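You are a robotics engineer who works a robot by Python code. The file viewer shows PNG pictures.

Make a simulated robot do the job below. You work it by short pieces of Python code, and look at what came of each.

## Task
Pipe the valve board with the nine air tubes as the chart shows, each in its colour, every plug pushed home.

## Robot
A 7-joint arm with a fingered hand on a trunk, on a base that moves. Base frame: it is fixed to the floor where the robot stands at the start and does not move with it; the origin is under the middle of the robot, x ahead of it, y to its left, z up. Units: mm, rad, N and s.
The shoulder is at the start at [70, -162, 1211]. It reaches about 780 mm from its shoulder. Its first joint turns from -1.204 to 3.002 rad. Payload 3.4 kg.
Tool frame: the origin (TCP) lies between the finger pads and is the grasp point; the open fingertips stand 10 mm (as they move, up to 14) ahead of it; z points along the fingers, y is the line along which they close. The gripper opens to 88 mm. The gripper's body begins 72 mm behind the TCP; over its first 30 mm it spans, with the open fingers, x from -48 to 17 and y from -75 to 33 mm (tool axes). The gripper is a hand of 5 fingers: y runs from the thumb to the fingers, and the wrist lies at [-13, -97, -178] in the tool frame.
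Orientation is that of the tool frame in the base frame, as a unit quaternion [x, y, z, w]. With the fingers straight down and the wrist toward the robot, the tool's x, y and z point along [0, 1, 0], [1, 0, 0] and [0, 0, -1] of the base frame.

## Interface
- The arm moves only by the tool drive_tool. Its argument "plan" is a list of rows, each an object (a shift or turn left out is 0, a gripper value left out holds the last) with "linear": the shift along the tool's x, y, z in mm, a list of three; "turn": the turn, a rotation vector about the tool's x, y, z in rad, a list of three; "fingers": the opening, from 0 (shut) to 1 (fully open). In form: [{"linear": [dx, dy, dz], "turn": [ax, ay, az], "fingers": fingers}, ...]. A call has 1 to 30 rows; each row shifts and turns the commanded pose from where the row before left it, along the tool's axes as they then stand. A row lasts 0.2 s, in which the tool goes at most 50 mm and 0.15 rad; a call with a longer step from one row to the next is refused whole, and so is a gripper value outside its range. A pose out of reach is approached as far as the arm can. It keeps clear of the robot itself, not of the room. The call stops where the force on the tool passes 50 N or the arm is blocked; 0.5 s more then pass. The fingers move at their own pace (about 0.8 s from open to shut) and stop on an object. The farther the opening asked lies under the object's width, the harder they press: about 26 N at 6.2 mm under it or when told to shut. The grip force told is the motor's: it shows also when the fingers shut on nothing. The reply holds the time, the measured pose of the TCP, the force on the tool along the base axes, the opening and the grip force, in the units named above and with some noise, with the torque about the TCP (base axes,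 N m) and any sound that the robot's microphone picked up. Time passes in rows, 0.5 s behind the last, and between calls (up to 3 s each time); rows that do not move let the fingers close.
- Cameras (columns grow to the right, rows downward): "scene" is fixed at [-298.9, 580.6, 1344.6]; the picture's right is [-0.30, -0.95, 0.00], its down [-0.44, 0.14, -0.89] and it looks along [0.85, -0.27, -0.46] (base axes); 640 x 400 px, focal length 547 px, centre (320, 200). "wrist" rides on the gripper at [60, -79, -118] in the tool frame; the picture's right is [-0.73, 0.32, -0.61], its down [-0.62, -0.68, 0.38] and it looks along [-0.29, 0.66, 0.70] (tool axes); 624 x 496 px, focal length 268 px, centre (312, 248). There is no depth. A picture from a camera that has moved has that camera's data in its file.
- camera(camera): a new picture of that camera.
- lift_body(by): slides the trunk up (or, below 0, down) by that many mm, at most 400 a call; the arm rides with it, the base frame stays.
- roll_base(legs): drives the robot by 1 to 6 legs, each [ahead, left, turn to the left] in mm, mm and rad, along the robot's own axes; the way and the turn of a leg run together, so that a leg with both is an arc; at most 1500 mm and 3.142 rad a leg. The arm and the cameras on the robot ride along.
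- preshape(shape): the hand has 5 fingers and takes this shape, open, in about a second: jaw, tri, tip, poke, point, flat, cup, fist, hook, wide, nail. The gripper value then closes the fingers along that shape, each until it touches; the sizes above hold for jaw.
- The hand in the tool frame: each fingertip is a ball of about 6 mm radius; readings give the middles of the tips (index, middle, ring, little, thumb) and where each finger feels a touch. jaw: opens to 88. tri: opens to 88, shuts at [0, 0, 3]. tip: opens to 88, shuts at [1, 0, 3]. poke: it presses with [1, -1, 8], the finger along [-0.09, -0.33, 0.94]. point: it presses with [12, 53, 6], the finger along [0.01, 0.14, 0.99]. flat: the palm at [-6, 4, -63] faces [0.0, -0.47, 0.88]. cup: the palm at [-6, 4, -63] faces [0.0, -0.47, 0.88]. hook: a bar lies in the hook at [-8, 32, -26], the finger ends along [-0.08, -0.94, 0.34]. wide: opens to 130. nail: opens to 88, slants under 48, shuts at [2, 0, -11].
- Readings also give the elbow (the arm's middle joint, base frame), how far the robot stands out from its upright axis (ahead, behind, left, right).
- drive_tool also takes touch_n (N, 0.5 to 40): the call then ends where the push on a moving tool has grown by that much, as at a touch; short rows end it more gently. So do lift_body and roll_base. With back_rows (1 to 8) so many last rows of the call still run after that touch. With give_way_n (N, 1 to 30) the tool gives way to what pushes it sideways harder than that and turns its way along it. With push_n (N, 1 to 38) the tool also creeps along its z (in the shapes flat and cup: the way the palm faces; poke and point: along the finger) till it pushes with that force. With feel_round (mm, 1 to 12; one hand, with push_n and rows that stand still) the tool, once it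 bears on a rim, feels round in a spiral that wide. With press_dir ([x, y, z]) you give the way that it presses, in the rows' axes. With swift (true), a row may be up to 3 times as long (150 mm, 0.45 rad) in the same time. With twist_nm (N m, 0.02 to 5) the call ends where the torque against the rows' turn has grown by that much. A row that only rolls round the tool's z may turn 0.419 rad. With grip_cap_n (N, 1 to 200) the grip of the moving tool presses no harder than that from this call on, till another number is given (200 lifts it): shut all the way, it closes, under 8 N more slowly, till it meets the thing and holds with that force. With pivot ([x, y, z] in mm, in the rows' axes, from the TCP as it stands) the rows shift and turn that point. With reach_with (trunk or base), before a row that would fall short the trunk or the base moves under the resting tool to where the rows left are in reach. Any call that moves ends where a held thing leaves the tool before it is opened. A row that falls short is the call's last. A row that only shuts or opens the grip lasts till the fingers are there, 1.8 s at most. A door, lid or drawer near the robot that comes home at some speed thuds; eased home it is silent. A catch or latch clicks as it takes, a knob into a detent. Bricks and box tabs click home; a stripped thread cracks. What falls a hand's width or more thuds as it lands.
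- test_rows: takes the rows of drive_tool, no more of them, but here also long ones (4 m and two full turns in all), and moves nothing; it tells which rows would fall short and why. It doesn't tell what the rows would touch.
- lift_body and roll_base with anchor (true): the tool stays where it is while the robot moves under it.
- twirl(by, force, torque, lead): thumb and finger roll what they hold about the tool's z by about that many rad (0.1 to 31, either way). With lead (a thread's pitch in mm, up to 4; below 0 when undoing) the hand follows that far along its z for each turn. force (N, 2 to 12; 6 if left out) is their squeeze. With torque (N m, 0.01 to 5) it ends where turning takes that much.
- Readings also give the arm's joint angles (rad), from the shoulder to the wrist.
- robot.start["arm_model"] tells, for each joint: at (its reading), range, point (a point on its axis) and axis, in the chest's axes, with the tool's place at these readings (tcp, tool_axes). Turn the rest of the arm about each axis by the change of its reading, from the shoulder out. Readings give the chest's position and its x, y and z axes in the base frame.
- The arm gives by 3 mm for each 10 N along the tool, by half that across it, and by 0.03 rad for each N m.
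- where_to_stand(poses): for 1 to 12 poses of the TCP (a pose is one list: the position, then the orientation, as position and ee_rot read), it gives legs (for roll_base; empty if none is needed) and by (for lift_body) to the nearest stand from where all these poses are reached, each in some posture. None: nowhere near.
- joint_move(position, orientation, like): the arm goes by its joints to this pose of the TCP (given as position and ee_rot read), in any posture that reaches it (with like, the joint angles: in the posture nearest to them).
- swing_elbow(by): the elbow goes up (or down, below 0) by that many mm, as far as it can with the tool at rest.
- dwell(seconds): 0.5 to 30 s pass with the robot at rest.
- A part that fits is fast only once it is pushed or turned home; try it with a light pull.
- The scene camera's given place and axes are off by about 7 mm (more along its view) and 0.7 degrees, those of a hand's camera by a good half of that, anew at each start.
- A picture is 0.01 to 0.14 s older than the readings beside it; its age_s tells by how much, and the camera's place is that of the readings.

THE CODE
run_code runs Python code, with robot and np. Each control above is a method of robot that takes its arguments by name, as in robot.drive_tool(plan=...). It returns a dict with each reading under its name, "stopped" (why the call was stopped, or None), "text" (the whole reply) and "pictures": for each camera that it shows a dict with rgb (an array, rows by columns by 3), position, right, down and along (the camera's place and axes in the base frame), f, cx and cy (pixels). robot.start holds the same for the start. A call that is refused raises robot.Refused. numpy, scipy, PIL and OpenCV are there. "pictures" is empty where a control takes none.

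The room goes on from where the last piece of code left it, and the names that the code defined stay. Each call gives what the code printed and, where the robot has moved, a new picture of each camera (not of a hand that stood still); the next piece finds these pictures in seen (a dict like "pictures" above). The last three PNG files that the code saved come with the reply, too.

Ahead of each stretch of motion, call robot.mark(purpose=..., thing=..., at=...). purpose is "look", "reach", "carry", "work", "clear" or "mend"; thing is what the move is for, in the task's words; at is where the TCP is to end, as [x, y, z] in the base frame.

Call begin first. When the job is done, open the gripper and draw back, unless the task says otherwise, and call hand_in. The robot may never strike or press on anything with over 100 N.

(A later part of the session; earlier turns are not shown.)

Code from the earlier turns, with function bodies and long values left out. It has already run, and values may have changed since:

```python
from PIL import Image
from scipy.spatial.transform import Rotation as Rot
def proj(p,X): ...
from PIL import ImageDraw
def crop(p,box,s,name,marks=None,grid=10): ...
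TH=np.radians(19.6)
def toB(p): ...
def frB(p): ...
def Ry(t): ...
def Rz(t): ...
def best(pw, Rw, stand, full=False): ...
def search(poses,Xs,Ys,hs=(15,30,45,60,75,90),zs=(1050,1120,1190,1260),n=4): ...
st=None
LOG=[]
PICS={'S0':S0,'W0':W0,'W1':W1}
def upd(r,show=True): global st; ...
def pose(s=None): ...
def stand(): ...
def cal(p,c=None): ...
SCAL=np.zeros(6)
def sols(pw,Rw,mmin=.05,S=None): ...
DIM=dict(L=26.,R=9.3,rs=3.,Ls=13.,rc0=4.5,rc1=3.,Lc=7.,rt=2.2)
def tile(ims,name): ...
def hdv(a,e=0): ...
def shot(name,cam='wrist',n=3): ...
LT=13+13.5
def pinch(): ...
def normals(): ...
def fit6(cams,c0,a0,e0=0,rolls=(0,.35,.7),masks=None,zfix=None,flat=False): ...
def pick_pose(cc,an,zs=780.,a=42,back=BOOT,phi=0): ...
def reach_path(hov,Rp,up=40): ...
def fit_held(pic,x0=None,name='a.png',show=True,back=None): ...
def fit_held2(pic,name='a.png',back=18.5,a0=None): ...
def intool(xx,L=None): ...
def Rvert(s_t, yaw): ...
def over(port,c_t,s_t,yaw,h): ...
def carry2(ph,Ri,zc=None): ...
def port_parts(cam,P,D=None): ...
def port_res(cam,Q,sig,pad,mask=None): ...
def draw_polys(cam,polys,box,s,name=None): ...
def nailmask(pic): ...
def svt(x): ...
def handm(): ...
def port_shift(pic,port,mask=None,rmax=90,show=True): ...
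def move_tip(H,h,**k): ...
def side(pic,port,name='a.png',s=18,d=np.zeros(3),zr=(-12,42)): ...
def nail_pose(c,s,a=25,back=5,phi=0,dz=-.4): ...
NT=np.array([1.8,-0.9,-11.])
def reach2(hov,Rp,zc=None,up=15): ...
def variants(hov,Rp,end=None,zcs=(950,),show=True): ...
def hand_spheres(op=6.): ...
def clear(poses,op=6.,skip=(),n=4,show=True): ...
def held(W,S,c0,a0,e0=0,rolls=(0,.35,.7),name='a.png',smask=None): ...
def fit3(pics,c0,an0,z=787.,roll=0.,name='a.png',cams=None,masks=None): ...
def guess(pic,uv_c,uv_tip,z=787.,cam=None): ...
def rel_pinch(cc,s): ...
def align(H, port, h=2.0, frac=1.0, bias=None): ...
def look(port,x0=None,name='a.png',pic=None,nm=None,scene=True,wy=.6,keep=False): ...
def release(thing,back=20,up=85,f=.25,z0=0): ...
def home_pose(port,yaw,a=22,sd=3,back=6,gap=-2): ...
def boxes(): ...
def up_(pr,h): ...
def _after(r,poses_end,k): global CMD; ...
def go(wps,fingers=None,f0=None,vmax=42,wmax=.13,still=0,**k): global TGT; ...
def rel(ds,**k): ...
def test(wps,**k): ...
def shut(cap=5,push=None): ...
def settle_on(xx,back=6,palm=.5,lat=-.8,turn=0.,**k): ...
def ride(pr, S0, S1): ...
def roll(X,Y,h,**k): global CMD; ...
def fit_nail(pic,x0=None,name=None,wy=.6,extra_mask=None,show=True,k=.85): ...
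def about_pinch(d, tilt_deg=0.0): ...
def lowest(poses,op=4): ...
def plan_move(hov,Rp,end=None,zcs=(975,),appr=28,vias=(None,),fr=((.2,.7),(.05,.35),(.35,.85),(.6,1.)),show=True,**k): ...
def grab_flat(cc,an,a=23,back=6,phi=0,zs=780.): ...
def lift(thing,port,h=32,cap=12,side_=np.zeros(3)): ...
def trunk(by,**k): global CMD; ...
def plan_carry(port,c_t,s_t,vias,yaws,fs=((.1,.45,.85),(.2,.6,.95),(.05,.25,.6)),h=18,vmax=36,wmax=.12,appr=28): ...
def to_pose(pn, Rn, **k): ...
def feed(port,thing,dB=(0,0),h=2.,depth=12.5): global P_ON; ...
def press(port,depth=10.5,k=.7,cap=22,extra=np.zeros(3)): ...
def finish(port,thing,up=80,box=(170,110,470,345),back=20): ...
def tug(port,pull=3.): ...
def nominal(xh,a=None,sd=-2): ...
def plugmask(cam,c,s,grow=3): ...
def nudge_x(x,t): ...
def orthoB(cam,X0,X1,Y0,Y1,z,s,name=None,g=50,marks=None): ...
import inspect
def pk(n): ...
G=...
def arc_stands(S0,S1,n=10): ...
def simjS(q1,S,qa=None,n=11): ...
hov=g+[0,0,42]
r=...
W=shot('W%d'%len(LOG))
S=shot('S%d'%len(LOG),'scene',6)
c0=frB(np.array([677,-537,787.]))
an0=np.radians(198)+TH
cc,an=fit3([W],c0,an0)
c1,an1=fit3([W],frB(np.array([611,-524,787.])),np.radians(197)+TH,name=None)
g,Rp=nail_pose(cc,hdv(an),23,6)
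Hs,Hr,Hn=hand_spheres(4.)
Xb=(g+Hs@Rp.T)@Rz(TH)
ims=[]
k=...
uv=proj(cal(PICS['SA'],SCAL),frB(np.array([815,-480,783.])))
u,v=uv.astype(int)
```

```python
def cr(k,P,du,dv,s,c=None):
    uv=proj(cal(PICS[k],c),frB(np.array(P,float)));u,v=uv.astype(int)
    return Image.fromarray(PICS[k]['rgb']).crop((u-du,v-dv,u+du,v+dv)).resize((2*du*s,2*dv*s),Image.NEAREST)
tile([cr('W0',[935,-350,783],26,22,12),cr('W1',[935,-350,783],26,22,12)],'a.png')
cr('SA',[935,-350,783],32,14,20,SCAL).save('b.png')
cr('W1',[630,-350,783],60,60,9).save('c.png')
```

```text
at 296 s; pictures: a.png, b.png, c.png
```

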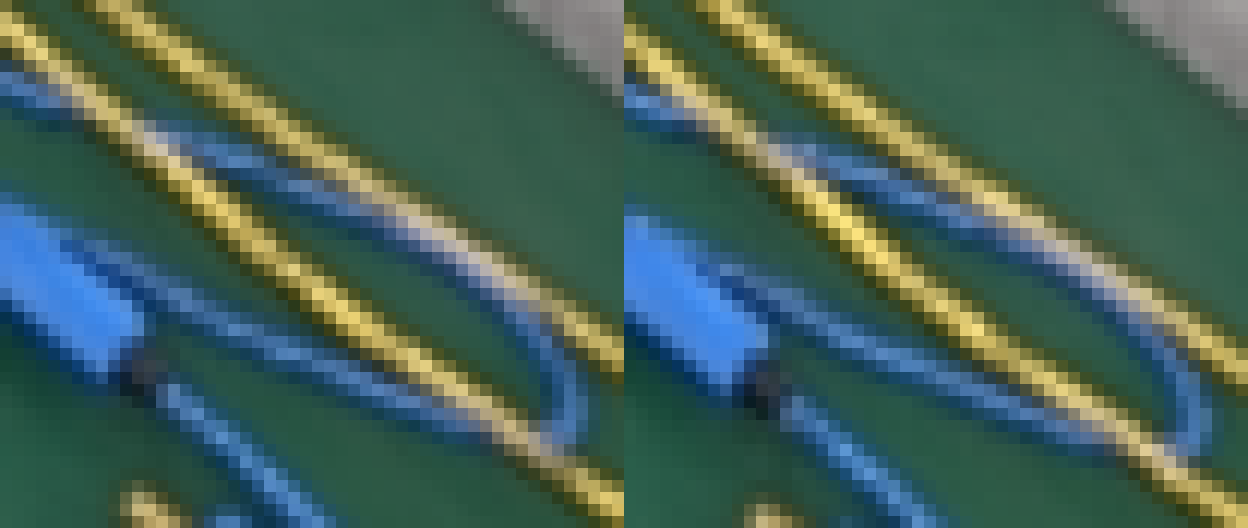

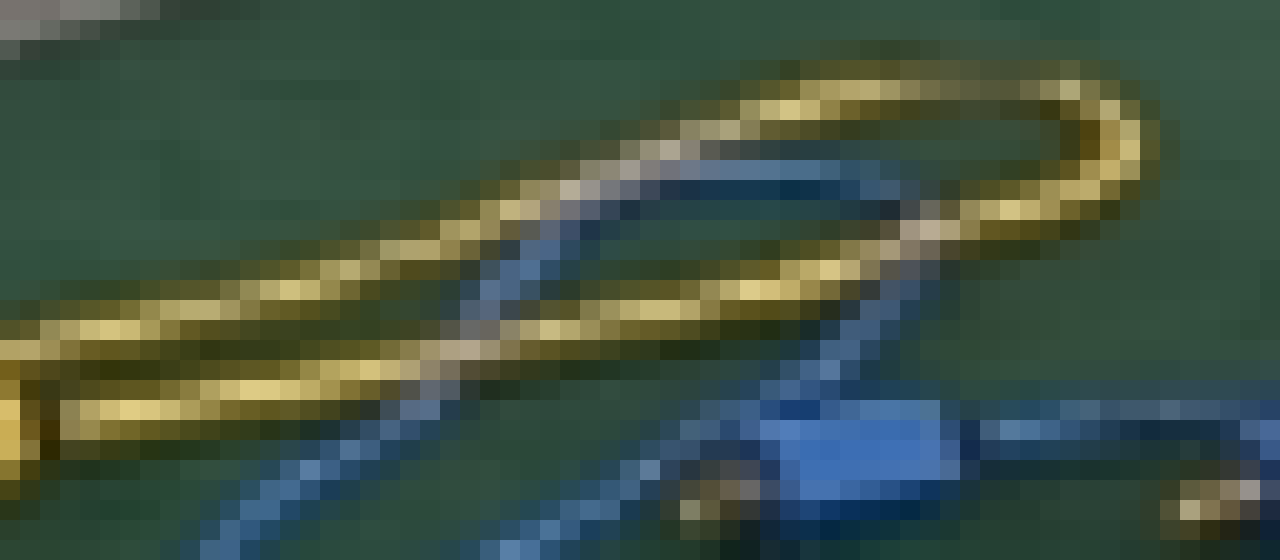

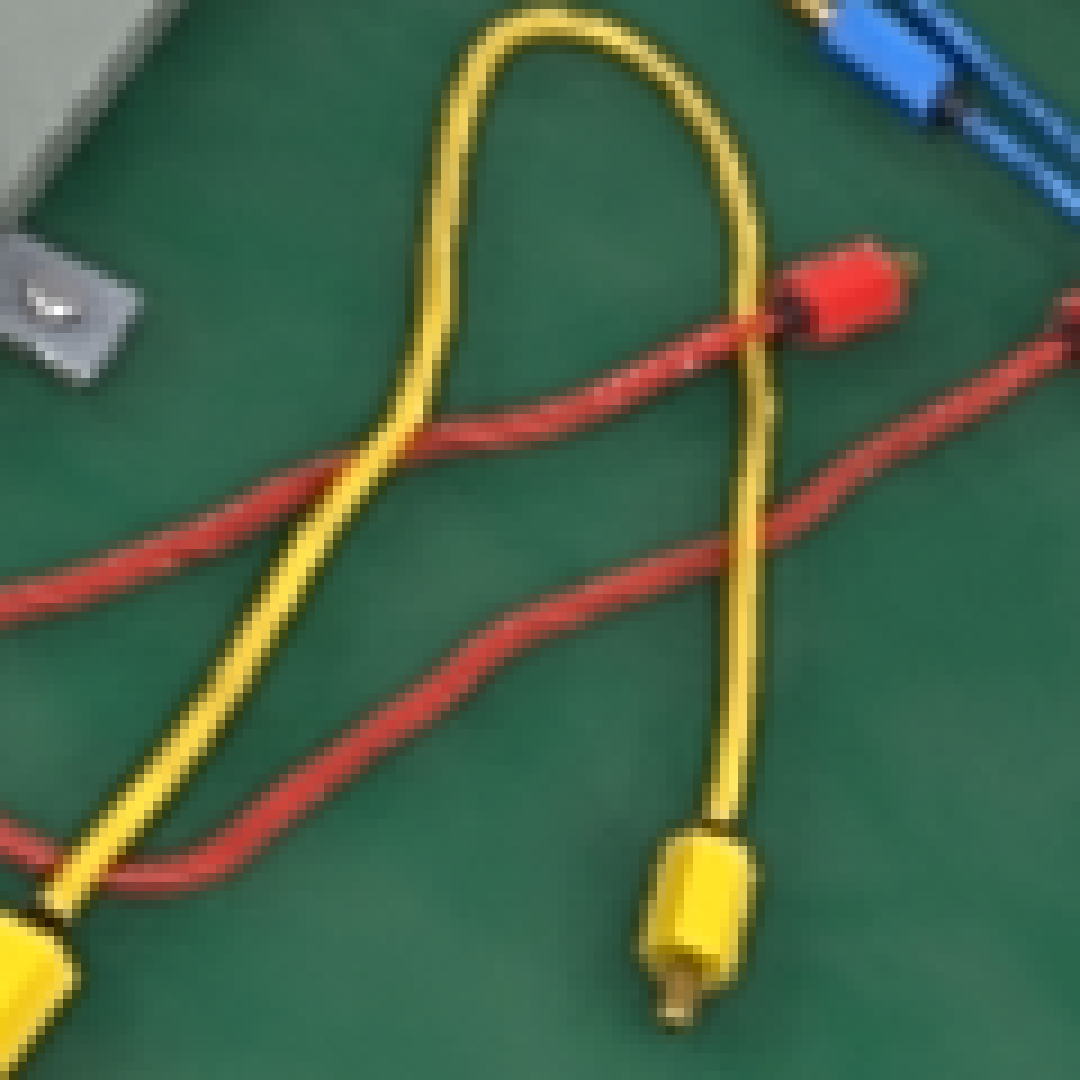

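```python
Sn=stand()
for nm,pr in [('r3',pk('r3')),('EJpush',home_pose('EJpush',122)),('y2',pk('y2')),('EJpull',home_pose('EJpull',122)),('r4',pk('r4')),('V2A',home_pose('V2A',122)),('b3',pk('b3')),('b4',pk('b4')),('V2P',home_pose('V2P',122)),('AIR2',home_pose('AIR2',95)),('y1',pk('y1')),('V2B',home_pose('V2B',122))]:
    m,q,e=best(*pr,Sn,True);print(nm,round(m,2),None if q is None else q.round(2))
Q,e,m=sols(*pk('r3'))
for q,ee,mm in list(zip(Q,e,m))[::max(1,len(Q)//14)]: print('    ',q.round(2),toB(ee).round(),round(mm,2))
G['n']=6
search([pk('r3'),home_pose('EJpush',122),pk('y2'),home_pose('EJpull',122),pk('r4'),home_pose('V2A',122)],**G);print()
search([pk('r3'),home_pose('EJpush',122),pk('y2'),home_pose('EJpull',122),pk('r4'),home_pose('V2A',122),pk('b3'),pk('b4'),home_pose('V2P',122),home_pose('AIR2',95),pk('y1'),home_pose('V2B',122)],**G)
```

```text
r3 0.34 [ 1.29 -0.03  2.22  0.99  0.57  1.07 -0.45]
EJpush 0.83 [ 1.04  0.83 -1.67  1.18 -0.9  -0.35  1.05]
y2 0.76 [-0.2   1.28 -0.53  1.75  2.03 -0.52 -0.79]
EJpull 1.06 [ 0.64  1.04 -1.18  1.45 -0.86 -0.29  0.76]
r4 0.41 [ 1.24  0.09  2.16  0.97  0.64  1.   -0.61]
V2A 0.41 [ 1.23  0.24 -2.08  0.76 -0.4  -0.47  0.99]
b3 -0.07 [ 1.13  0.57 -2.52  0.28 -2.88 -0.28 -0.25]
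b4 -9 None
V2P 0.72 [ 1.16  0.43 -1.85  1.07 -0.41 -0.57  0.72]
AIR2 0.32 [ 0.62 -0.08 -0.77  1.05 -0.82 -1.06  0.01]
y1 0.57 [ 0.91  1.18 -1.83  1.95  0.35 -0.2   1.26]
V2B 0.9 [ 0.75  0.53 -1.11  1.28 -0.34 -0.52  0.02]
     [ 1.39  0.63 -2.49  1.02  1.86 -1.36 -2.77] [ 625. -414. 1133.] 0.05
     [ 1.03 -0.15  1.61  1.02 -1.93 -1.32  2.47] [ 466. -315. 1041.] 0.09
     [ 1.08 -0.14  1.74  1.02 -2.05 -1.26  2.5 ] [ 471. -309. 1053.] 0.16
     [ 1.14 -0.13  1.86  1.02 -2.17 -1.2   2.53] [ 477. -305. 1066.] 0.22
     [ 1.2  -0.11  1.99  1.02 -2.3  -1.14  2.58] [ 484. -302. 1078.] 0.27
     [ 1.25 -0.08  2.11  1.02 -2.44 -1.1   2.63] [ 493. -301. 1091.] 0.32
     [ 1.3  -0.05  2.23  1.02 -2.58 -1.06  2.7 ] [ 502. -301. 1102.] 0.28
     [ 1.34 -0.01  2.35  1.02 -2.73 -1.02  2.77] [ 512. -303. 1113.] 0.14
     [ 1.39  0.63 -2.49  1.02 -1.29  1.36  0.37] [ 625. -414. 1133.] 0.05
     [ 1.03 -0.15  1.61  1.02  1.21  1.32 -0.67] [ 466. -315. 1041.] 0.09
     [ 1.08 -0.14  1.74  1.02  1.09  1.26 -0.65] [ 471. -309. 1053.] 0.16
     [ 1.14 -0.13  1.86  1.02  0.97  1.2  -0.61] [ 477. -305. 1066.] 0.22
     [ 1.2  -0.11  1.99  1.02  0.84  1.14 -0.56] [ 484. -302. 1078.] 0.27
     [ 1.25 -0.08  2.11  1.02  0.7   1.1  -0.51] [ 493. -301. 1091.] 0.32
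     [ 1.3  -0.05  2.23  1.02  0.56  1.06 -0.44] [ 502. -301. 1102.] 0.34
     [ 1.34 -0.01  2.35  1.02  0.42  1.02 -0.37] [ 512. -303. 1113.] 0.22
     [ 1.38  0.03  2.46  1.02  0.26  1.   -0.3 ] [ 522. -306. 1122.] 0.1
   (0.55, 180, -400, 75, 1120, [0.55, 0.64, 0.58, 0.57, 0.56, 0.57])
   (0.55, 140, -400, 75, 1120, [0.55, 0.81, 0.6, 0.74, 0.57, 0.68])
   (0.54, 140, -300, 60, 1190, [0.54, 0.94, 0.57, 0.7, 0.59, 0.71])
   (0.53, 140, -300, 60, 1260, [0.56, 0.96, 0.54, 0.86, 0.53, 0.96])
   (0.53, 140, -450, 75, 1120, [0.54, 0.89, 0.67, 0.77, 0.53, 0.8])
   (0.52, 180, -400, 75, 1190, [0.52, 0.83, 0.64, 0.66, 0.55, 0.76])

   (0.36, 180, -200, 60, 1260, [0.56, 0.72, 0.36, 0.57, 0.58, 0.67, 0.39, 0.36, 0.63, 0.45, 0.66, 0.6])
   (0.36, 180, -250, 60, 1260, [0.51, 0.9, 0.49, 0.65, 0.59, 0.75, 0.46, 0.36, 0.68, 0.54, 0.77, 0.64])
   (0.34, 180, -300, 75, 1260, [0.52, 0.72, 0.4, 0.59, 0.61, 0.76, 0.45, 0.34, 0.69, 0.52, 0.58, 0.64])
   (0.3, 180, -250, 75, 1260, [0.57, 0.65, 0.3, 0.49, 0.72, 0.67, 0.39, 0.36, 0.63, 0.46, 0.49, 0.55])
   (0.28, 180, -300, 60, 1260, [0.46, 1.02, 0.63, 0.76, 0.6, 0.86, 0.47, 0.28, 0.77, 0.53, 0.7, 0.7])
   (0.26, 180, -350, 75, 1260, [0.51, 0.81, 0.49, 0.69, 0.5, 0.87, 0.46, 0.26, 0.78, 0.5, 0.7, 0.71])
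at 296 s; pictures: none, as the robot has not moved
```

```python
def fam(pr,S,q3=(-2.4,.6),q5=(-2.0,2.0)):
    Q,e,m=sols(*pr,S=S,mmin=-.2)
    if not len(Q): return -9,None
    m=np.minimum(m,Q[:,3]-.35)
    k=(Q[:,2]>q3[0])&(Q[:,2]<q3[1])&(Q[:,4]>q5[0])&(Q[:,4]<q5[1])&(e[:,2]>930)
    if not k.any(): return -9,None
    i=np.where(k)[0][m[k].argmax()];return m[i],Q[i]
def search2(poses,Xs=(100,140,180),Ys=range(-600,0,50),hs=(15,30,45,60,75,90),zs=(1050,1120,1190,1260),n=6):
    res=[]
    for X in Xs:
      for Y in Ys:
        for h in hs:
          for z in zs:
            s_=(X,Y,np.radians(h),z);m=[]
            for pr in poses:
                m.append(fam(pr,s_)[0])
                if m[-1]<0:break
            res.append((round(float(min(m)),2),X,Y,h,z,np.round(m,2).tolist()))
    res.sort(reverse=True)
    for x in res[:n]:print('  ',x)
A_=[pk('r3'),home_pose('EJpush',122),pk('y2'),home_pose('EJpull',122),pk('r4'),home_pose('V2A',122)]
B_=[pk('b3'),pk('b4'),home_pose('V2P',122),home_pose('AIR2',95),pk('y1'),home_pose('V2B',122)]
search2(A_);print();search2(A_+B_)
S1=(170,-250,np.radians(60),1204)
for pr in A_+B_:
    m,q=fam(pr,S1);print(round(m,2),None if q is None else q.round(2))
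```

```text
(0.44, 180, -450, 90, 1120, [0.47, 0.69, 0.44, 0.57, 0.56, 0.63])
   (0.42, 180, -350, 75, 1120, [0.42, 0.59, 0.51, 0.57, 0.52, 0.43])
   (0.42, 180, -450, 90, 1260, [0.43, 0.74, 0.42, 0.43, 0.54, 1.05])
   (0.42, 180, -450, 90, 1050, [0.42, 0.57, 0.42, 0.44, 0.51, 0.5])
   (0.41, 180, -500, 90, 1050, [0.41, 0.65, 0.43, 0.51, 0.46, 0.62])
   (0.41, 140, -450, 90, 1050, [0.46, 0.61, 0.41, 0.48, 0.54, 0.61])

   (0.36, 180, -200, 60, 1260, [0.42, 0.72, 0.36, 0.52, 0.52, 0.67, 0.39, 0.36, 0.63, 0.45, 0.66, 0.6])
   (0.34, 180, -300, 75, 1260, [0.47, 0.6, 0.4, 0.35, 0.61, 0.76, 0.45, 0.34, 0.69, 0.52, 0.58, 0.64])
   (0.33, 180, -250, 60, 1260, [0.33, 0.9, 0.49, 0.63, 0.41, 0.75, 0.46, 0.36, 0.68, 0.54, 0.77, 0.64])
   (0.26, 180, -350, 75, 1260, [0.38, 0.78, 0.49, 0.52, 0.48, 0.87, 0.46, 0.26, 0.78, 0.5, 0.7, 0.71])
   (0.25, 180, -250, 75, 1260, [0.57, 0.45, 0.25, 0.25, 0.72, 0.67, 0.39, 0.36, 0.63, 0.46, 0.48, 0.55])
   (0.24, 180, -300, 60, 1260, [0.24, 1.02, 0.63, 0.76, 0.39, 0.86, 0.47, 0.28, 0.77, 0.53, 0.7, 0.7])
0.16 [ 1.06  1.43 -2.09  1.55  1.17 -1.26 -2.75]
0.81 [-0.    1.47 -0.96  1.67 -1.66 -0.6   1.63]
0.48 [ 0.24  1.6  -1.91  1.44  0.49  0.94  0.59]
0.45 [-0.7   0.71  0.56  1.63 -0.91  0.54  0.27]
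0.33 [ 1.04  1.45 -2.15  1.33 -1.91  1.09  0.16]
0.56 [ 0.68  1.13 -1.53  1.95 -0.75 -0.77  0.61]
0.69 [-0.16  1.13 -0.18  1.04  1.86 -0.39 -0.09]
0.61 [ 0.33  1.18 -0.81  0.96  1.96 -0.28  0.03]
0.5 [ 0.84  1.21 -1.81  2.01 -0.87 -0.86  0.78]
0.08 [-0.08  0.57 -0.85  2.19 -0.89 -1.34 -0.02]
0.6 [-0.12  1.62 -1.51  1.92  0.96  0.57  0.21]
0.45 [ 0.74  1.31 -1.78  2.06 -0.99 -0.87  0.84]
at 296 s; pictures: none, as the robot has not moved
```

```python
search2(A_+B_,Xs=(170,185),Ys=range(-400,-160,30),hs=(55,62,70,78),zs=(1230,1270,1310),n=6)
S1=(180,-280,np.radians(68),1270)
for pr in A_+B_:
    m,q=fam(pr,S1);print(round(m,2),None if q is None else q.round(2))
Q,e,m=sols(*pk('r3'),S=S1)
for q,ee,mm in list(zip(Q,e,m))[::max(1,len(Q)//18)]: print('    ',q.round(2),toB(ee).round(),round(mm,2))
```

```text
(0.35, 185, -220, 62, 1270, [0.42, 0.73, 0.4, 0.52, 0.52, 0.71, 0.4, 0.35, 0.67, 0.51, 0.69, 0.64])
   (0.34, 185, -250, 70, 1270, [0.49, 0.63, 0.34, 0.38, 0.65, 0.72, 0.41, 0.35, 0.67, 0.52, 0.58, 0.64])
   (0.34, 185, -250, 62, 1270, [0.37, 0.85, 0.5, 0.6, 0.47, 0.76, 0.43, 0.34, 0.7, 0.56, 0.81, 0.66])
   (0.34, 185, -280, 70, 1270, [0.43, 0.71, 0.43, 0.47, 0.57, 0.77, 0.44, 0.34, 0.71, 0.53, 0.73, 0.66])
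   (0.31, 185, -190, 62, 1270, [0.49, 0.67, 0.31, 0.41, 0.59, 0.67, 0.33, 0.33, 0.64, 0.47, 0.59, 0.63])
   (0.31, 185, -190, 55, 1270, [0.38, 0.84, 0.39, 0.61, 0.48, 0.71, 0.35, 0.31, 0.66, 0.5, 0.79, 0.64])
0.41 [ 0.8   1.29 -2.1   1.34 -1.82  1.01  0.48]
0.77 [-0.38  1.23 -0.56  1.47 -1.81 -0.61  1.67]
0.45 [-0.49  1.36 -1.25  1.23  0.62  0.96  0.53]
0.52 [-0.63  0.55  0.57  1.43 -0.82  0.6   0.02]
0.52 [ 0.64  1.3  -2.04  1.1  -1.7   0.86  0.22]
0.8 [ 0.07  0.94 -0.84  1.72 -0.94 -0.59  0.56]
0.4 [ 0.63  1.17 -2.06  0.75 -1.79 -0.49 -1.7 ]
0.27 [ 0.81  1.03 -2.28  0.62 -1.79 -0.43 -1.55]
0.73 [-0.09  0.99 -0.74  1.78 -1.04 -0.6   0.63]
0.52 [-0.38  0.12 -0.31  1.93 -1.14 -0.8  -0.09]
0.77 [-0.35  1.39 -1.33  1.71  1.1   0.64  0.12]
0.68 [-0.14  1.1  -0.82  1.83 -1.16 -0.7   0.81]
     [ 1.    1.25 -2.4   1.34  1.41 -0.92 -2.64] [ 652. -302. 1189.] 0.17
     [ 0.53  1.32 -1.74  1.34  1.24 -1.09 -2.69] [ 643. -339. 1178.] 0.31
     [-0.03  1.29 -0.98  1.34  1.07 -1.25 -2.77] [ 627. -372. 1160.] 0.16
     [ 0.3   0.11  1.43  1.34 -1.01 -1.31  2.  ] [ 446. -211.  981.] 0.11
     [ 0.45  0.1   1.63  1.34 -1.18 -1.15  1.92] [ 458. -176.  995.] 0.26
     [ 0.6   0.13  1.83  1.34 -1.35 -0.98  1.86] [ 477. -147. 1016.] 0.43
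     [ 0.74  0.18  2.02  1.34 -1.52 -0.81  1.83] [ 500. -126. 1041.] 0.55
     [ 0.87  0.25  2.21  1.34 -1.73 -0.64  1.84] [ 527. -115. 1069.] 0.36
     [ 0.99  0.35  2.39  1.34 -2.   -0.47  1.94] [ 554. -113. 1097.] 0.18
     [ 1.    1.25 -2.4   1.34 -1.73  0.92  0.5 ] [ 652. -302. 1189.] 0.17
     [ 0.53  1.32 -1.74  1.34 -1.9   1.09  0.45] [ 643. -339. 1178.] 0.32
     [-0.03  1.29 -0.98  1.34 -2.07  1.25  0.37] [ 627. -372. 1160.] 0.16
     [ 0.3   0.11  1.43  1.34  2.13  1.31 -1.14] [ 446. -211.  981.] 0.11
     [ 0.45  0.1   1.63  1.34  1.96  1.15 -1.22] [ 458. -176.  995.] 0.26
     [ 0.6   0.13  1.83  1.34  1.8   0.98 -1.28] [ 477. -147. 1016.] 0.43
     [ 0.74  0.18  2.02  1.34  1.62  0.81 -1.32] [ 500. -126. 1041.] 0.55
     [ 0.87  0.25  2.21  1.34  1.42  0.64 -1.3 ] [ 527. -115. 1069.] 0.36
     [ 0.99  0.35  2.39  1.34  1.14  0.47 -1.2 ] [ 554. -113. 1097.] 0.18
at 296 s; pictures: none, as the robot has not moved
```

```python
g,Rp=pk('r3')
S0_=stand();S1=(180,-285,np.radians(68),1270)
P=[ride((pose()[0]+[0,0,70],pose()[1]),S0_,a) for a in arc_stands(S0_,S1)];clear(P,op=6);print(lowest(P),toB(P[-1][0]).round())
robot.mark(purpose='reach',thing='red air tube, plug for EJECT push',at=g.tolist())
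trunk(68);r=roll(178,-285,68);print(r['stopped'],st.get('heard'))
W=shot('W%d'%len(LOG));S=shot('S%d'%len(LOG),'scene',6)
```

```text
clearance [(65.3, 'V3B', 'iDIP', 9), (69.5, 'EJpull', 'lPIP', 9), (69.8, 'V3', 'iDIP', 9), (73.1, 'V3P', 'iDIP', 9)]
[9999. 9999. 9999. 9999. 9999. 9999. 9999. 9999.  892.  892.] [ 677. -227.  887.]
t 297.2 stop None p [ 819.2 -278.   885.5] F [-0.1, 0.0, 0.3] open 22.6 grip 0.0 q [ 0.3   1.58 -1.25  1.34 -0.31  0.99  1.42] marg 0.42
t 299.4 stop None p [711.6   9.9 886.7] F [0.3, 0.5, 0.9] open 22.6 grip 0.1 q [ 0.3   1.58 -1.25  1.35 -0.31  0.99  1.42] marg 0.42
  stand [ 180.8  -290.59    1.19 1267.9 ] tcp [ 674. -229.  887.]
None None
at 299 s; pictures: scene, wrist
```

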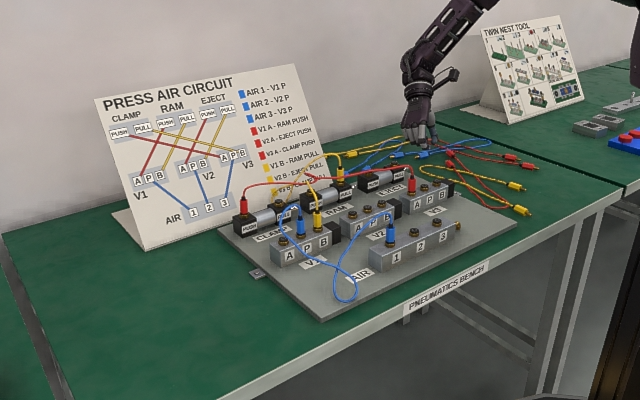

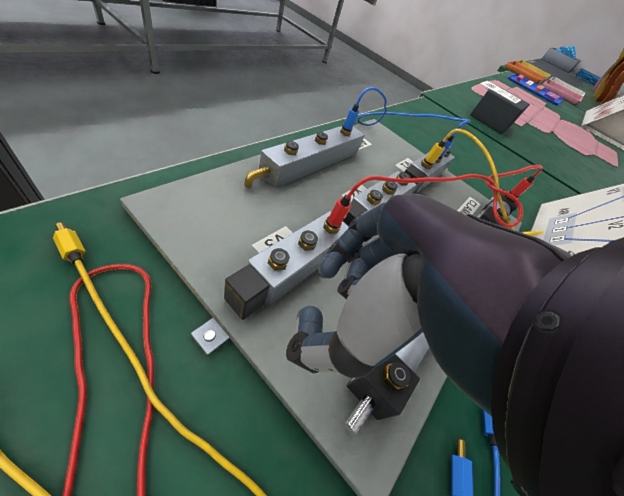

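```python
g,Rp=pk('r3');hov=g+[0,0,26]
w=plan_move(hov,Rp,[(g,Rp)],zcs=(880,),appr=18,fr=((.15,.65),(.05,.35),(.35,.85)))
if w:
    go(w,fingers=.27)
    W=shot('W%d'%len(LOG));S=shot('S%d'%len(LOG),'scene',6)
    cc,an=fit3([W],frB(np.array([738,-380,787.])),np.radians(-22)+TH);print(toB(cc).round(1),np.degrees(an-TH))
```

```text
880 None 0.15 0.65 20 every row is in reach
  clearance [(26.0, 'table', 'ttip', 19), (62.7, 'V3B', 'iDIP', 1), (65.5, 'V3', 'iDIP', 2), (67.5, 'EJpull', 'lPIP', 2)]
   lowest over board [ 890.  888.  886.  885.  885.  893.  893.  895.  895.  922.  971.  971.  968.  958.  969.  960.  950.  940. 9999. 9999.]
t 303.9 stop None p [ 822.2 -109.1  800.3] F [-0.6, -0.1, 0.5] open 23.2 grip 0.0 q [ 0.93  1.37 -2.16  1.48 -1.86  1.09  0.52] marg 0.32
  err [-0.9  0.7 -1.5] [-2.  5.  3.] elbow [ 657. -345. 1208.] 
lying [ 820.9 -108.2] heading -6.2 cost 14.2
[ 737.  -377.3  787. ] -25.82102896404412
at 304 s; pictures: scene, wrist, a.png
```

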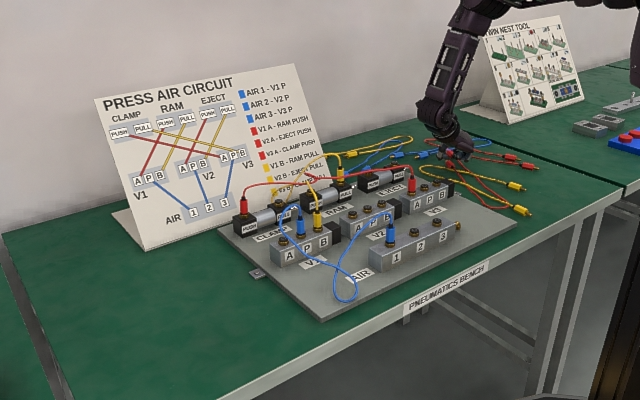

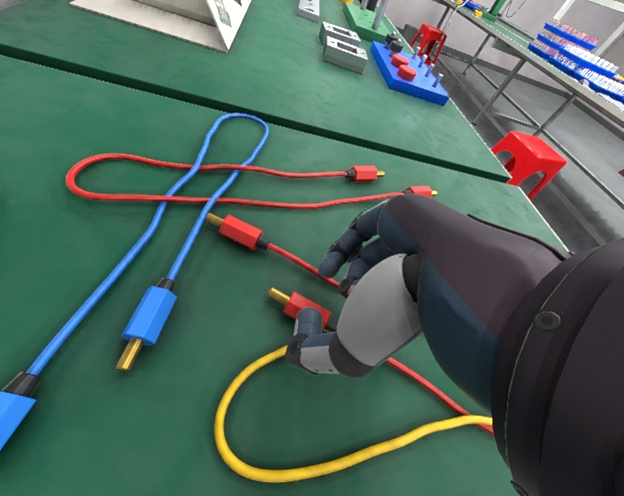

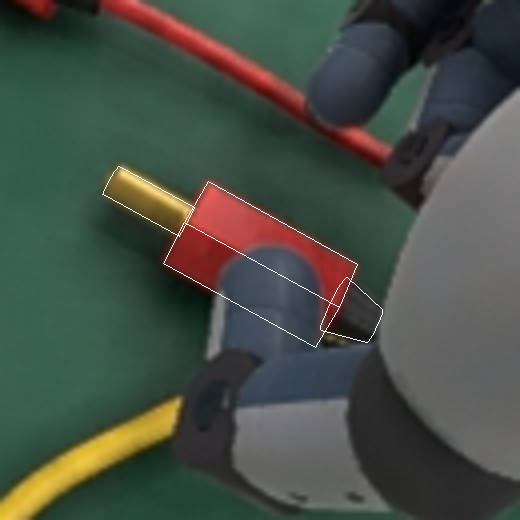

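```python
PICS['weave']=W
def landing(W,cc,an,back=6,op=4.,box=None,a=23,name='a.png',lat=0.):
    g,Rp=nail_pose(cc,hdv(an),a,back);g=g+Rp[:,1]*lat
    Hs,Hr,Hn=hand_spheres(op);Xb=(g+Hs@Rp.T)@Rz(TH);k=Xb[:,2]-Hr<792;c=toB(cc)
    X0,X1,Y0,Y1=box or (c[0]-80,c[0]+80,c[1]-80,c[1]+80);s=800/(X1-X0)
    im=orthoB(cal(W),X0,X1,Y0,Y1,783,s,None,g=20);d=ImageDraw.Draw(im)
    for x,r_,n in zip(Xb[k],Hr[k],np.array(Hn)[k]):
        u,v=(Y1-x[1])*s,(X1-x[0])*s;d.ellipse([u-r_*s,v-r_*s,u+r_*s,v+r_*s],outline='magenta');d.text((u-10,v-5),'%s %.0f'%(n,x[2]-r_-780),fill='white')
    im.save(name)
landing(W,cc,an)
crop(W,(50,100,330,300),4,'b.png')
c4,an4=fit3([W],frB(np.array([786,-432,787.])),np.radians(-22)+TH,name='c.png');print(toB(c4).round(1),np.degrees(an4-TH))
```

```text
lying [ 883.  -144.6] heading -3.0 cost 12.5
[ 783.4 -432.5  787. ] -22.558361782439942
at 304 s; pictures: a.png, b.png, c.png
```

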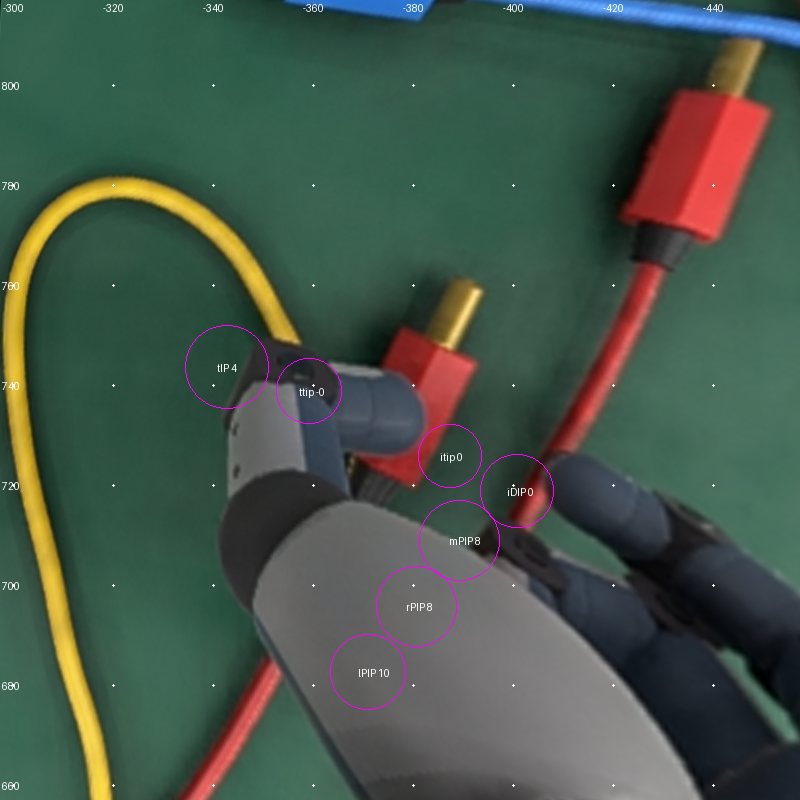

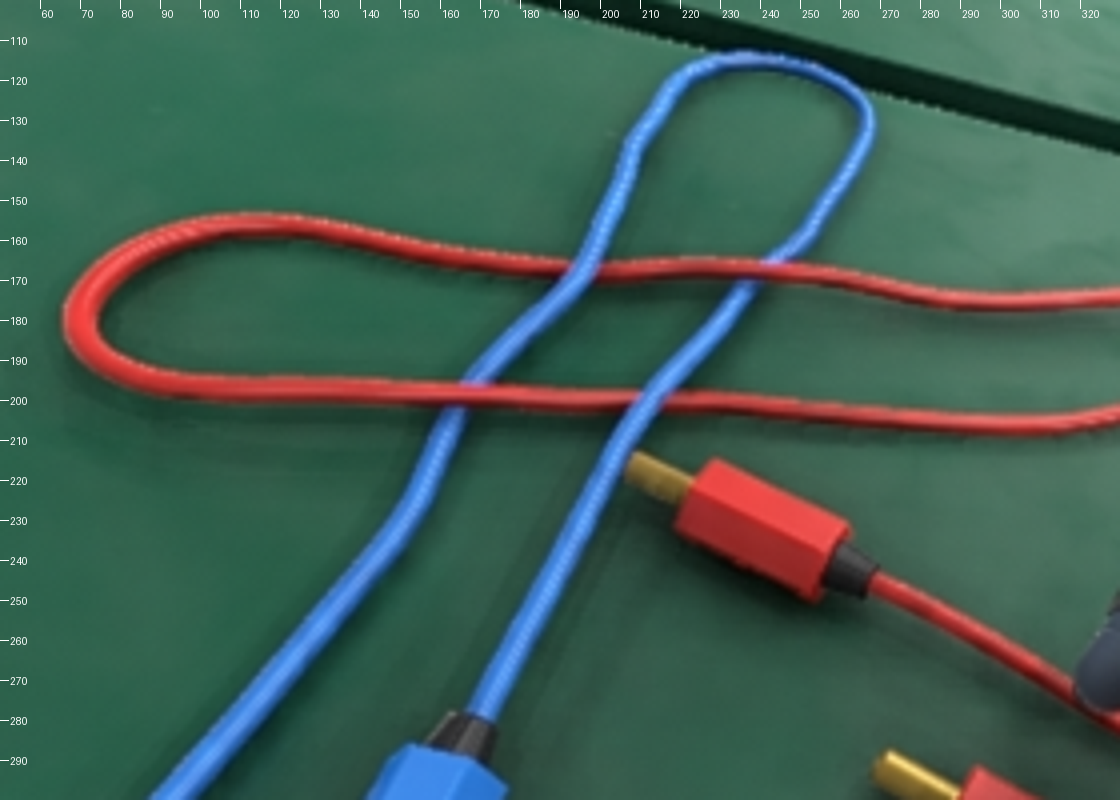

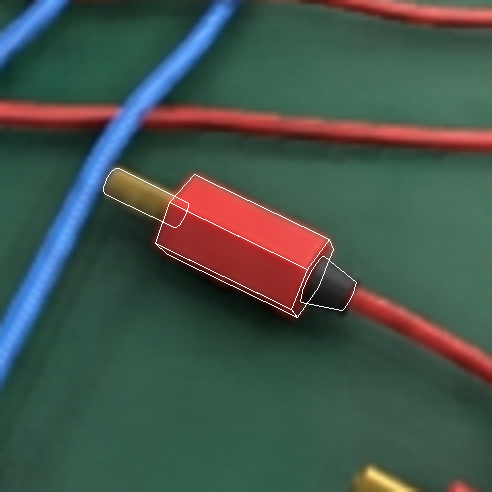

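```python
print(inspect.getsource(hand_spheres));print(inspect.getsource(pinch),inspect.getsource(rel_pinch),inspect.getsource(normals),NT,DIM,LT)
import collections
ops={}
for k,v in PICS.items():
    r_=v.get('reply',{})
    if r_.get('shape')=='nail': ops[round(r_['opening'])]=(r_['fingertips'][0],r_['fingertips'][4])
for k in sorted(ops): print(k,ops[k])
```

```text
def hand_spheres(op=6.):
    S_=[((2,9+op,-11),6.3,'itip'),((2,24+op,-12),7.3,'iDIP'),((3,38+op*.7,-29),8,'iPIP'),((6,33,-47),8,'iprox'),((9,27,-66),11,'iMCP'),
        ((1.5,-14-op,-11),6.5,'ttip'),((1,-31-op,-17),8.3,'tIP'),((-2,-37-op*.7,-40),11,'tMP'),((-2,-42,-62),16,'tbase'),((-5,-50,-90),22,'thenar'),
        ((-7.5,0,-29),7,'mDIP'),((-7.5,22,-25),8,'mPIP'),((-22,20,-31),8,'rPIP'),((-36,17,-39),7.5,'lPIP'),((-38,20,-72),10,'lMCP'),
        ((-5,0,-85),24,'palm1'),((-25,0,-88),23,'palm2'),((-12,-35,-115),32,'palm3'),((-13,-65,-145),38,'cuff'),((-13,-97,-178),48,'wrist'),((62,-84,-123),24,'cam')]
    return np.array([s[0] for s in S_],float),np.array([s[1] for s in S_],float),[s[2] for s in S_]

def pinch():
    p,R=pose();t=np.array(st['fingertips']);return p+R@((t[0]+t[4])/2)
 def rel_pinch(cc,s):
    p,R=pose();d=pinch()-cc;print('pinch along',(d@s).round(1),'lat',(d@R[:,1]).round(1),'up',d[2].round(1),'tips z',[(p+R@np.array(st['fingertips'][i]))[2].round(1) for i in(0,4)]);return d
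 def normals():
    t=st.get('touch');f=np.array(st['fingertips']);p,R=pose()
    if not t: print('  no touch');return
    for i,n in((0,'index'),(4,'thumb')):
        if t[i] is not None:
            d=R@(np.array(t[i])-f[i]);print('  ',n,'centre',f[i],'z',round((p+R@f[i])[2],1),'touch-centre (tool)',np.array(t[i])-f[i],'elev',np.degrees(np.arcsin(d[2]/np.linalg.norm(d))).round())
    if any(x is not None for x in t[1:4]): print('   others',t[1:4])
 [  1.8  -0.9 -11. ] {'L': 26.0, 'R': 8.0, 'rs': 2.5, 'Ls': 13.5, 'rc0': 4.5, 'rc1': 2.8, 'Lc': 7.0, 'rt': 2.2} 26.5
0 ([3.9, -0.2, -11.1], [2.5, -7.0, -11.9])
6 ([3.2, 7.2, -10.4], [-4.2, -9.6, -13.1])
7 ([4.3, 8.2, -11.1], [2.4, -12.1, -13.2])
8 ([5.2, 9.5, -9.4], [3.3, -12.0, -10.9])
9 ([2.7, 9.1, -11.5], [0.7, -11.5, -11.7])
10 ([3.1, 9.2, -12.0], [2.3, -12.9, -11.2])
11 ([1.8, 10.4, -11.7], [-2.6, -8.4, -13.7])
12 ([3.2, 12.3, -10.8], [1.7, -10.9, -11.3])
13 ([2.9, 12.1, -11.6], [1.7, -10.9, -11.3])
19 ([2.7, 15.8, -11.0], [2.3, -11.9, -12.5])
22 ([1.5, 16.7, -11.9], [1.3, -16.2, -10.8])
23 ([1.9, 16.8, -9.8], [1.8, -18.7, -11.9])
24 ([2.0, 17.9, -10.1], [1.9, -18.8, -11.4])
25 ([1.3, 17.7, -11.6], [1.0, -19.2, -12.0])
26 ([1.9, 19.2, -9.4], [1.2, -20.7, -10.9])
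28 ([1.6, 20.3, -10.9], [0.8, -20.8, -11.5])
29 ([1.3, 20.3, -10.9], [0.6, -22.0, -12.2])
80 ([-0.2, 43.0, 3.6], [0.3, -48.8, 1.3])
at 304 s; pictures: none, as the robot has not moved
```

```python
def nail_pose2(c,an,a,back,phi,lat=0.,zs=780.,op=7.8,up=0.):
    # phi>0 raises the index side; height set so that the lowest finger part stands 'up' over the surface
    best_=None
    for sg in(1,-1):
        g,Rp=nail_pose(c,hdv(an),a,back,sg*phi)
        if Rp[2,1]*phi>=-1e-9: break
    g=g+np.array([Rp[0,1],Rp[1,1],0])*lat
    Hs,Hr,Hn=hand_spheres(op);Hs=Hs.copy();Hs[[5,6],1]+=3.5
    low=((g+Hs@Rp.T)[:,2]-Hr);g[2]+=zs+up-low[:7].min();return g,Rp
gA,RA=nail_pose2(cc,an,14,-5,5,1.6);gB,RB=nail_pose2(cc,an,22,5,5,1.0)
for g_,R_ in((gA,RA),(gB,RB)):
    Hs,Hr,Hn=hand_spheres(7.8);Hs[[5,6],1]+=3.5;X=g_+Hs@R_.T
    print([(n,toB(x)[:2].round().tolist(),round(x[2]-r_-780,1)) for x,r_,n in zip(X,Hr,Hn) if x[2]-r_<797])
test([(gA+[0,0,1.5],RA),(gB,RB)],vmax=11,wmax=.06)
```

```text
[('itip', [733.0, -397.0], np.float64(3.4)), ('iDIP', [727.0, -410.0], np.float64(4.7)), ('ttip', [748.0, -365.0], np.float64(0.0)), ('tIP', [754.0, -349.0], np.float64(2.4)), ('mDIP', [729.0, -375.0], np.float64(16.3)), ('mPIP', [720.0, -395.0], np.float64(13.4)), ('rPIP', [707.0, -386.0], np.float64(15.5))]
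[('itip', [725.0, -392.0], np.float64(3.4)), ('iDIP', [718.0, -405.0], np.float64(4.7)), ('ttip', [739.0, -360.0], np.float64(0.0)), ('tIP', [745.0, -343.0], np.float64(2.1)), ('mDIP', [718.0, -369.0], np.float64(14.4)), ('mPIP', [710.0, -390.0], np.float64(11.6)), ('rPIP', [697.0, -381.0], np.float64(11.5)), ('lPIP', [684.0, -371.0], np.float64(13.9))]
7 every row is in reach
at 304 s; pictures: scene, wrist
```

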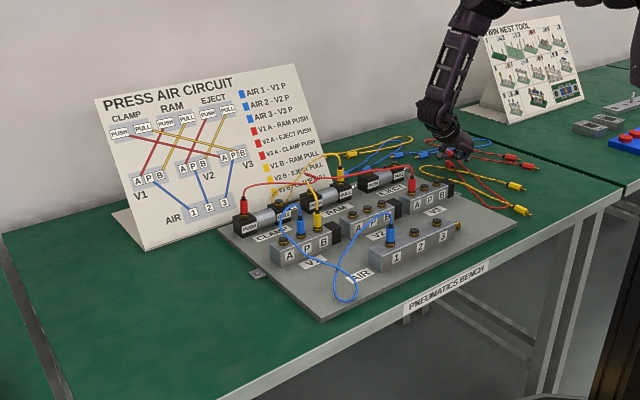

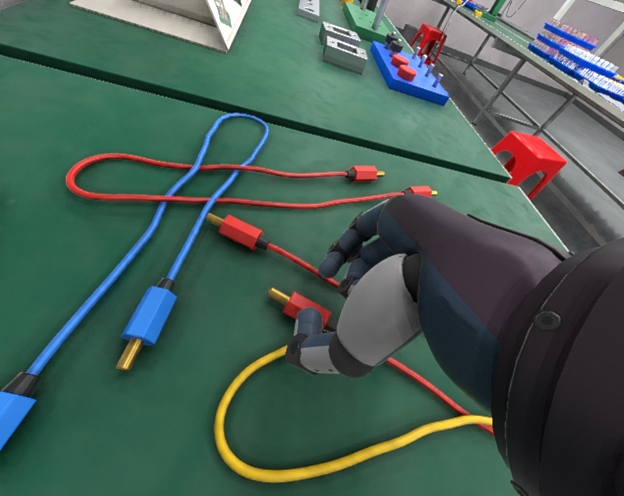

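```python
gA,RA=nail_pose2(cc,an,15,-5,6,1.6);gB,RB=nail_pose2(cc,an,22,5,6,1.0)
go([(gA+[0,0,9],RA),(gA+[0,0,.2],RA)],vmax=9,wmax=.07);rel_pinch(cc,hdv(an));print(st.get('touch'))
W=shot('W%d'%len(LOG));crop(W,(230,200,390,380),5,'a.png')
```

```text
t 305.1 stop None p [ 824.9 -112.4  777.9] F [-0.6, -0.3, 5.0] open 23.2 grip 0.1 q [ 0.84  1.24 -2.13  1.18 -1.52  1.1   0.18] marg 0.31
  err [-1.7  0.1  0.2] [-0. -1. -2.] elbow [ 653. -316. 1178.] 
pinch along 3.6 lat 2.1 up 1.7 tips z [np.float64(789.6), np.float64(787.8)]
None
at 305 s; pictures: scene, wrist, a.png
```

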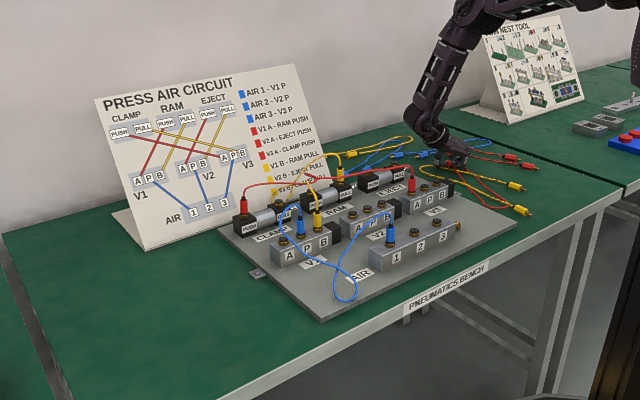

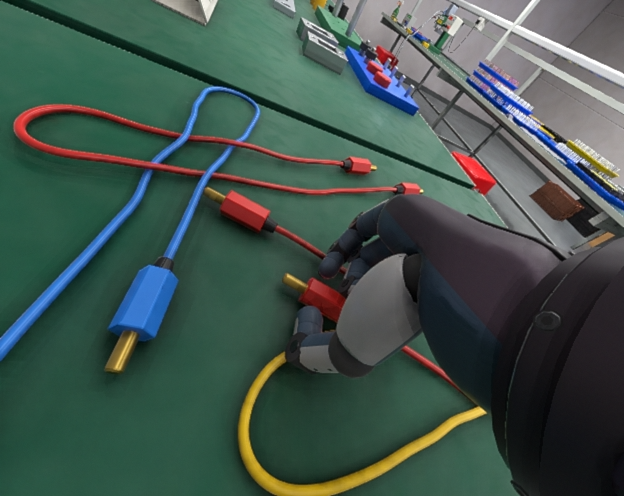

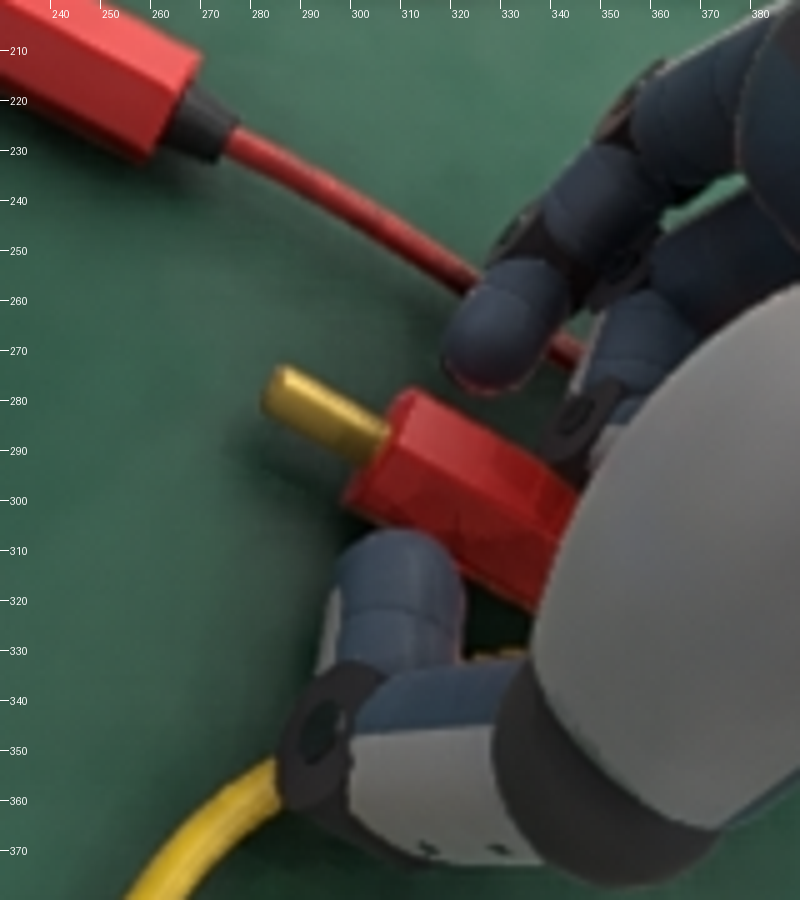

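```python
print(st['force'],st['torque'],st['fingertips'])
xx=held(W,None,cc,an,0,rolls=(0,.5),name='a.png')
c2,an2=fit3([W],cc,an,name='b.png');print((c2-cc).round(1),np.degrees(an2-an).round(1));rel_pinch(c2,hdv(an2))
F=np.array(st['force']);T=np.array(st['torque']);rr=np.cross(F,T)/(F@F)*1000;print('contact offset tool',(pose()[1].T@rr).round(0))
```

```text
[-0.6, -0.3, 5.0] [0.18, -0.01, -0.04] [[1.9, 16.8, -9.8], [-7.0, -2.8, -39.4], [-20.6, -6.0, -46.6], [-29.9, -7.5, -51.9], [2.2, -18.1, -11.7]]
  costs [(np.float64(11.2), np.float64(-1.0)), (np.float64(11.2), np.float64(-1.0))]
c [ 820.  -108.4  787.8] ang [-7.4 -0.4 -0.6] pinch: along 4.5 lat 1.7 toward palm 0.7 | a 15.5 side 1.0
lying [ 819.8 -109.1] heading -7.1 cost 11.2
[-1.1 -0.8  0. ] -0.9
pinch along 4.6 lat 1.1 up 1.7 tips z [np.float64(789.6), np.float64(787.8)]
contact offset tool [  0. -34.  -6.]
at 305 s; pictures: a.png, b.png
```

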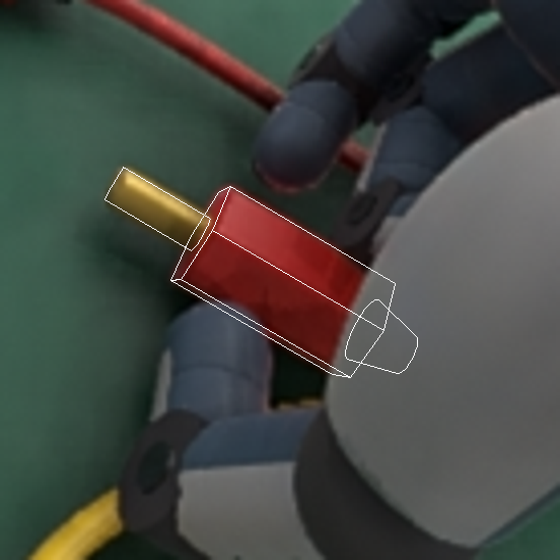

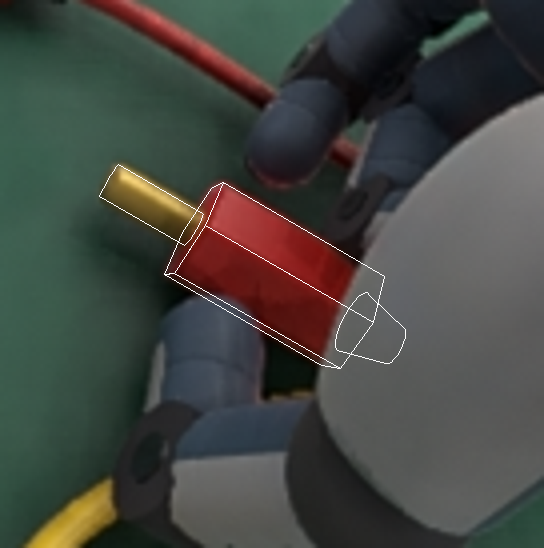

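```python
cc,an=np.r_[xx[:2],787.],xx[3]
gB,RB=nail_pose2(cc,an,21,5,5,.8)
go([(gB+[0,0,.9],RB)],vmax=5,wmax=.05);rel_pinch(cc,hdv(an));print(st.get('touch'))
F=np.array(st['force']);T=np.array(st['torque']);rr=np.cross(F,T)/(F@F)*1000;print('contact offset tool',(pose()[1].T@rr).round(0))
W=shot('W%d'%len(LOG));xx=held(W,None,cc,an,0,rolls=(0,.5),name='a.png')
```

```text
t 306.7 stop None p [ 816.8 -112.1  778.3] F [1.6, 1.1, 2.4] open 23.2 grip 0.1 q [ 0.86  1.24 -2.15  1.27 -1.63  1.11  0.39] marg 0.3
  err [-0.2 -1.4  0.1] [-0.  2. -4.] elbow [ 653. -315. 1181.] 
pinch along -5.1 lat 2.2 up 1.4 tips z [np.float64(789.6), np.float64(787.2)]
None
contact offset tool [-11. -34.   7.]
  costs [(np.float64(10.1), np.float64(0.0)), (np.float64(10.1), np.float64(0.0))]
c [ 820.2 -109.4  787.2] ang [-4.9  2.8  0.2] pinch: along -5.3 lat 1.3 toward palm 1.4 | a 17.9 side -2.4
at 307 s; pictures: scene, wrist, a.png
```

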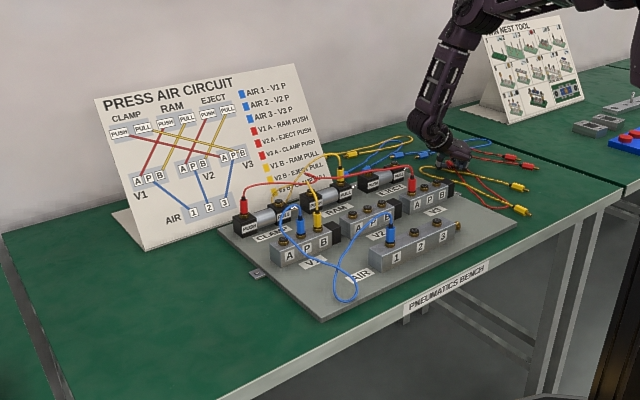

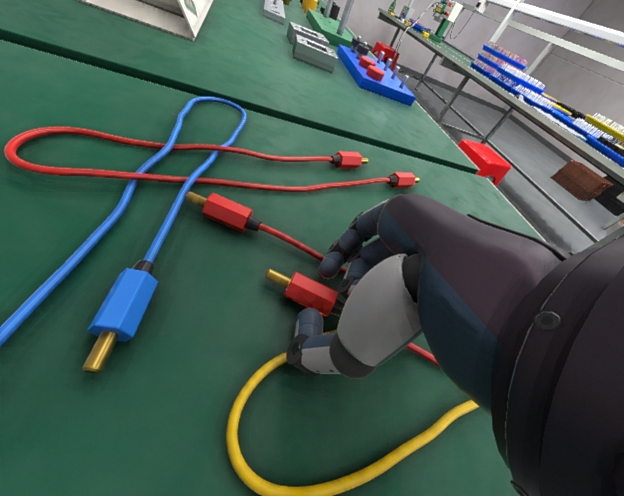

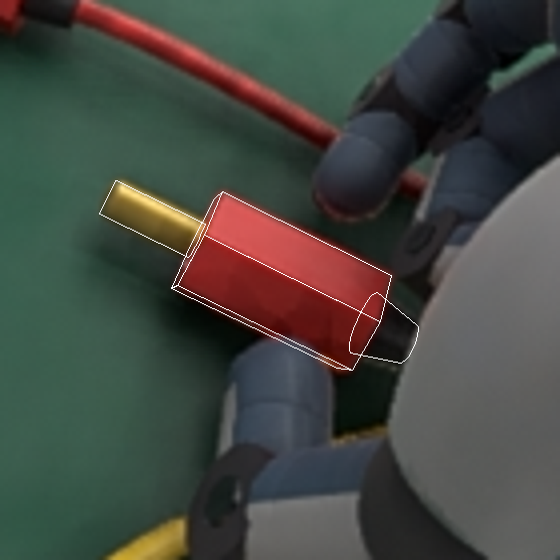

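```python
shut(5,3.)
W=shot('W%d'%len(LOG));xx=held(W,None,xx[:3],xx[3],xx[4],rolls=(0,.5),name='a.png')
```

```text
t 308.0 stop None p [ 816.3 -112.3  778.1] F [-1.4, 1.4, 1.1] open 10.0 grip 5.4 q [ 0.86  1.24 -2.15  1.27 -1.63  1.11  0.39] marg 0.3
   [3.3, 9.0, -10.0] [2.2, -15.0, -10.3]
   index centre [  3.3   9.  -10. ] z 789.4 touch-centre (tool) [-0.9 -4.5  1.5] elev -26.0
   thumb centre [  2.2 -15.  -10.3] z 787.1 touch-centre (tool) [-0.8  5.   0.5] elev -3.0
  costs [(np.float64(11.4), np.float64(2.0)), (np.float64(10.9), np.float64(1.0))]
c [ 820.3 -110.3  787.4] ang [-3.8  2.7  1.1] pinch: along -4.6 lat -1.4 toward palm 1.2 | a 18.0 side -3.4
at 308 s; pictures: scene, wrist, a.png
```

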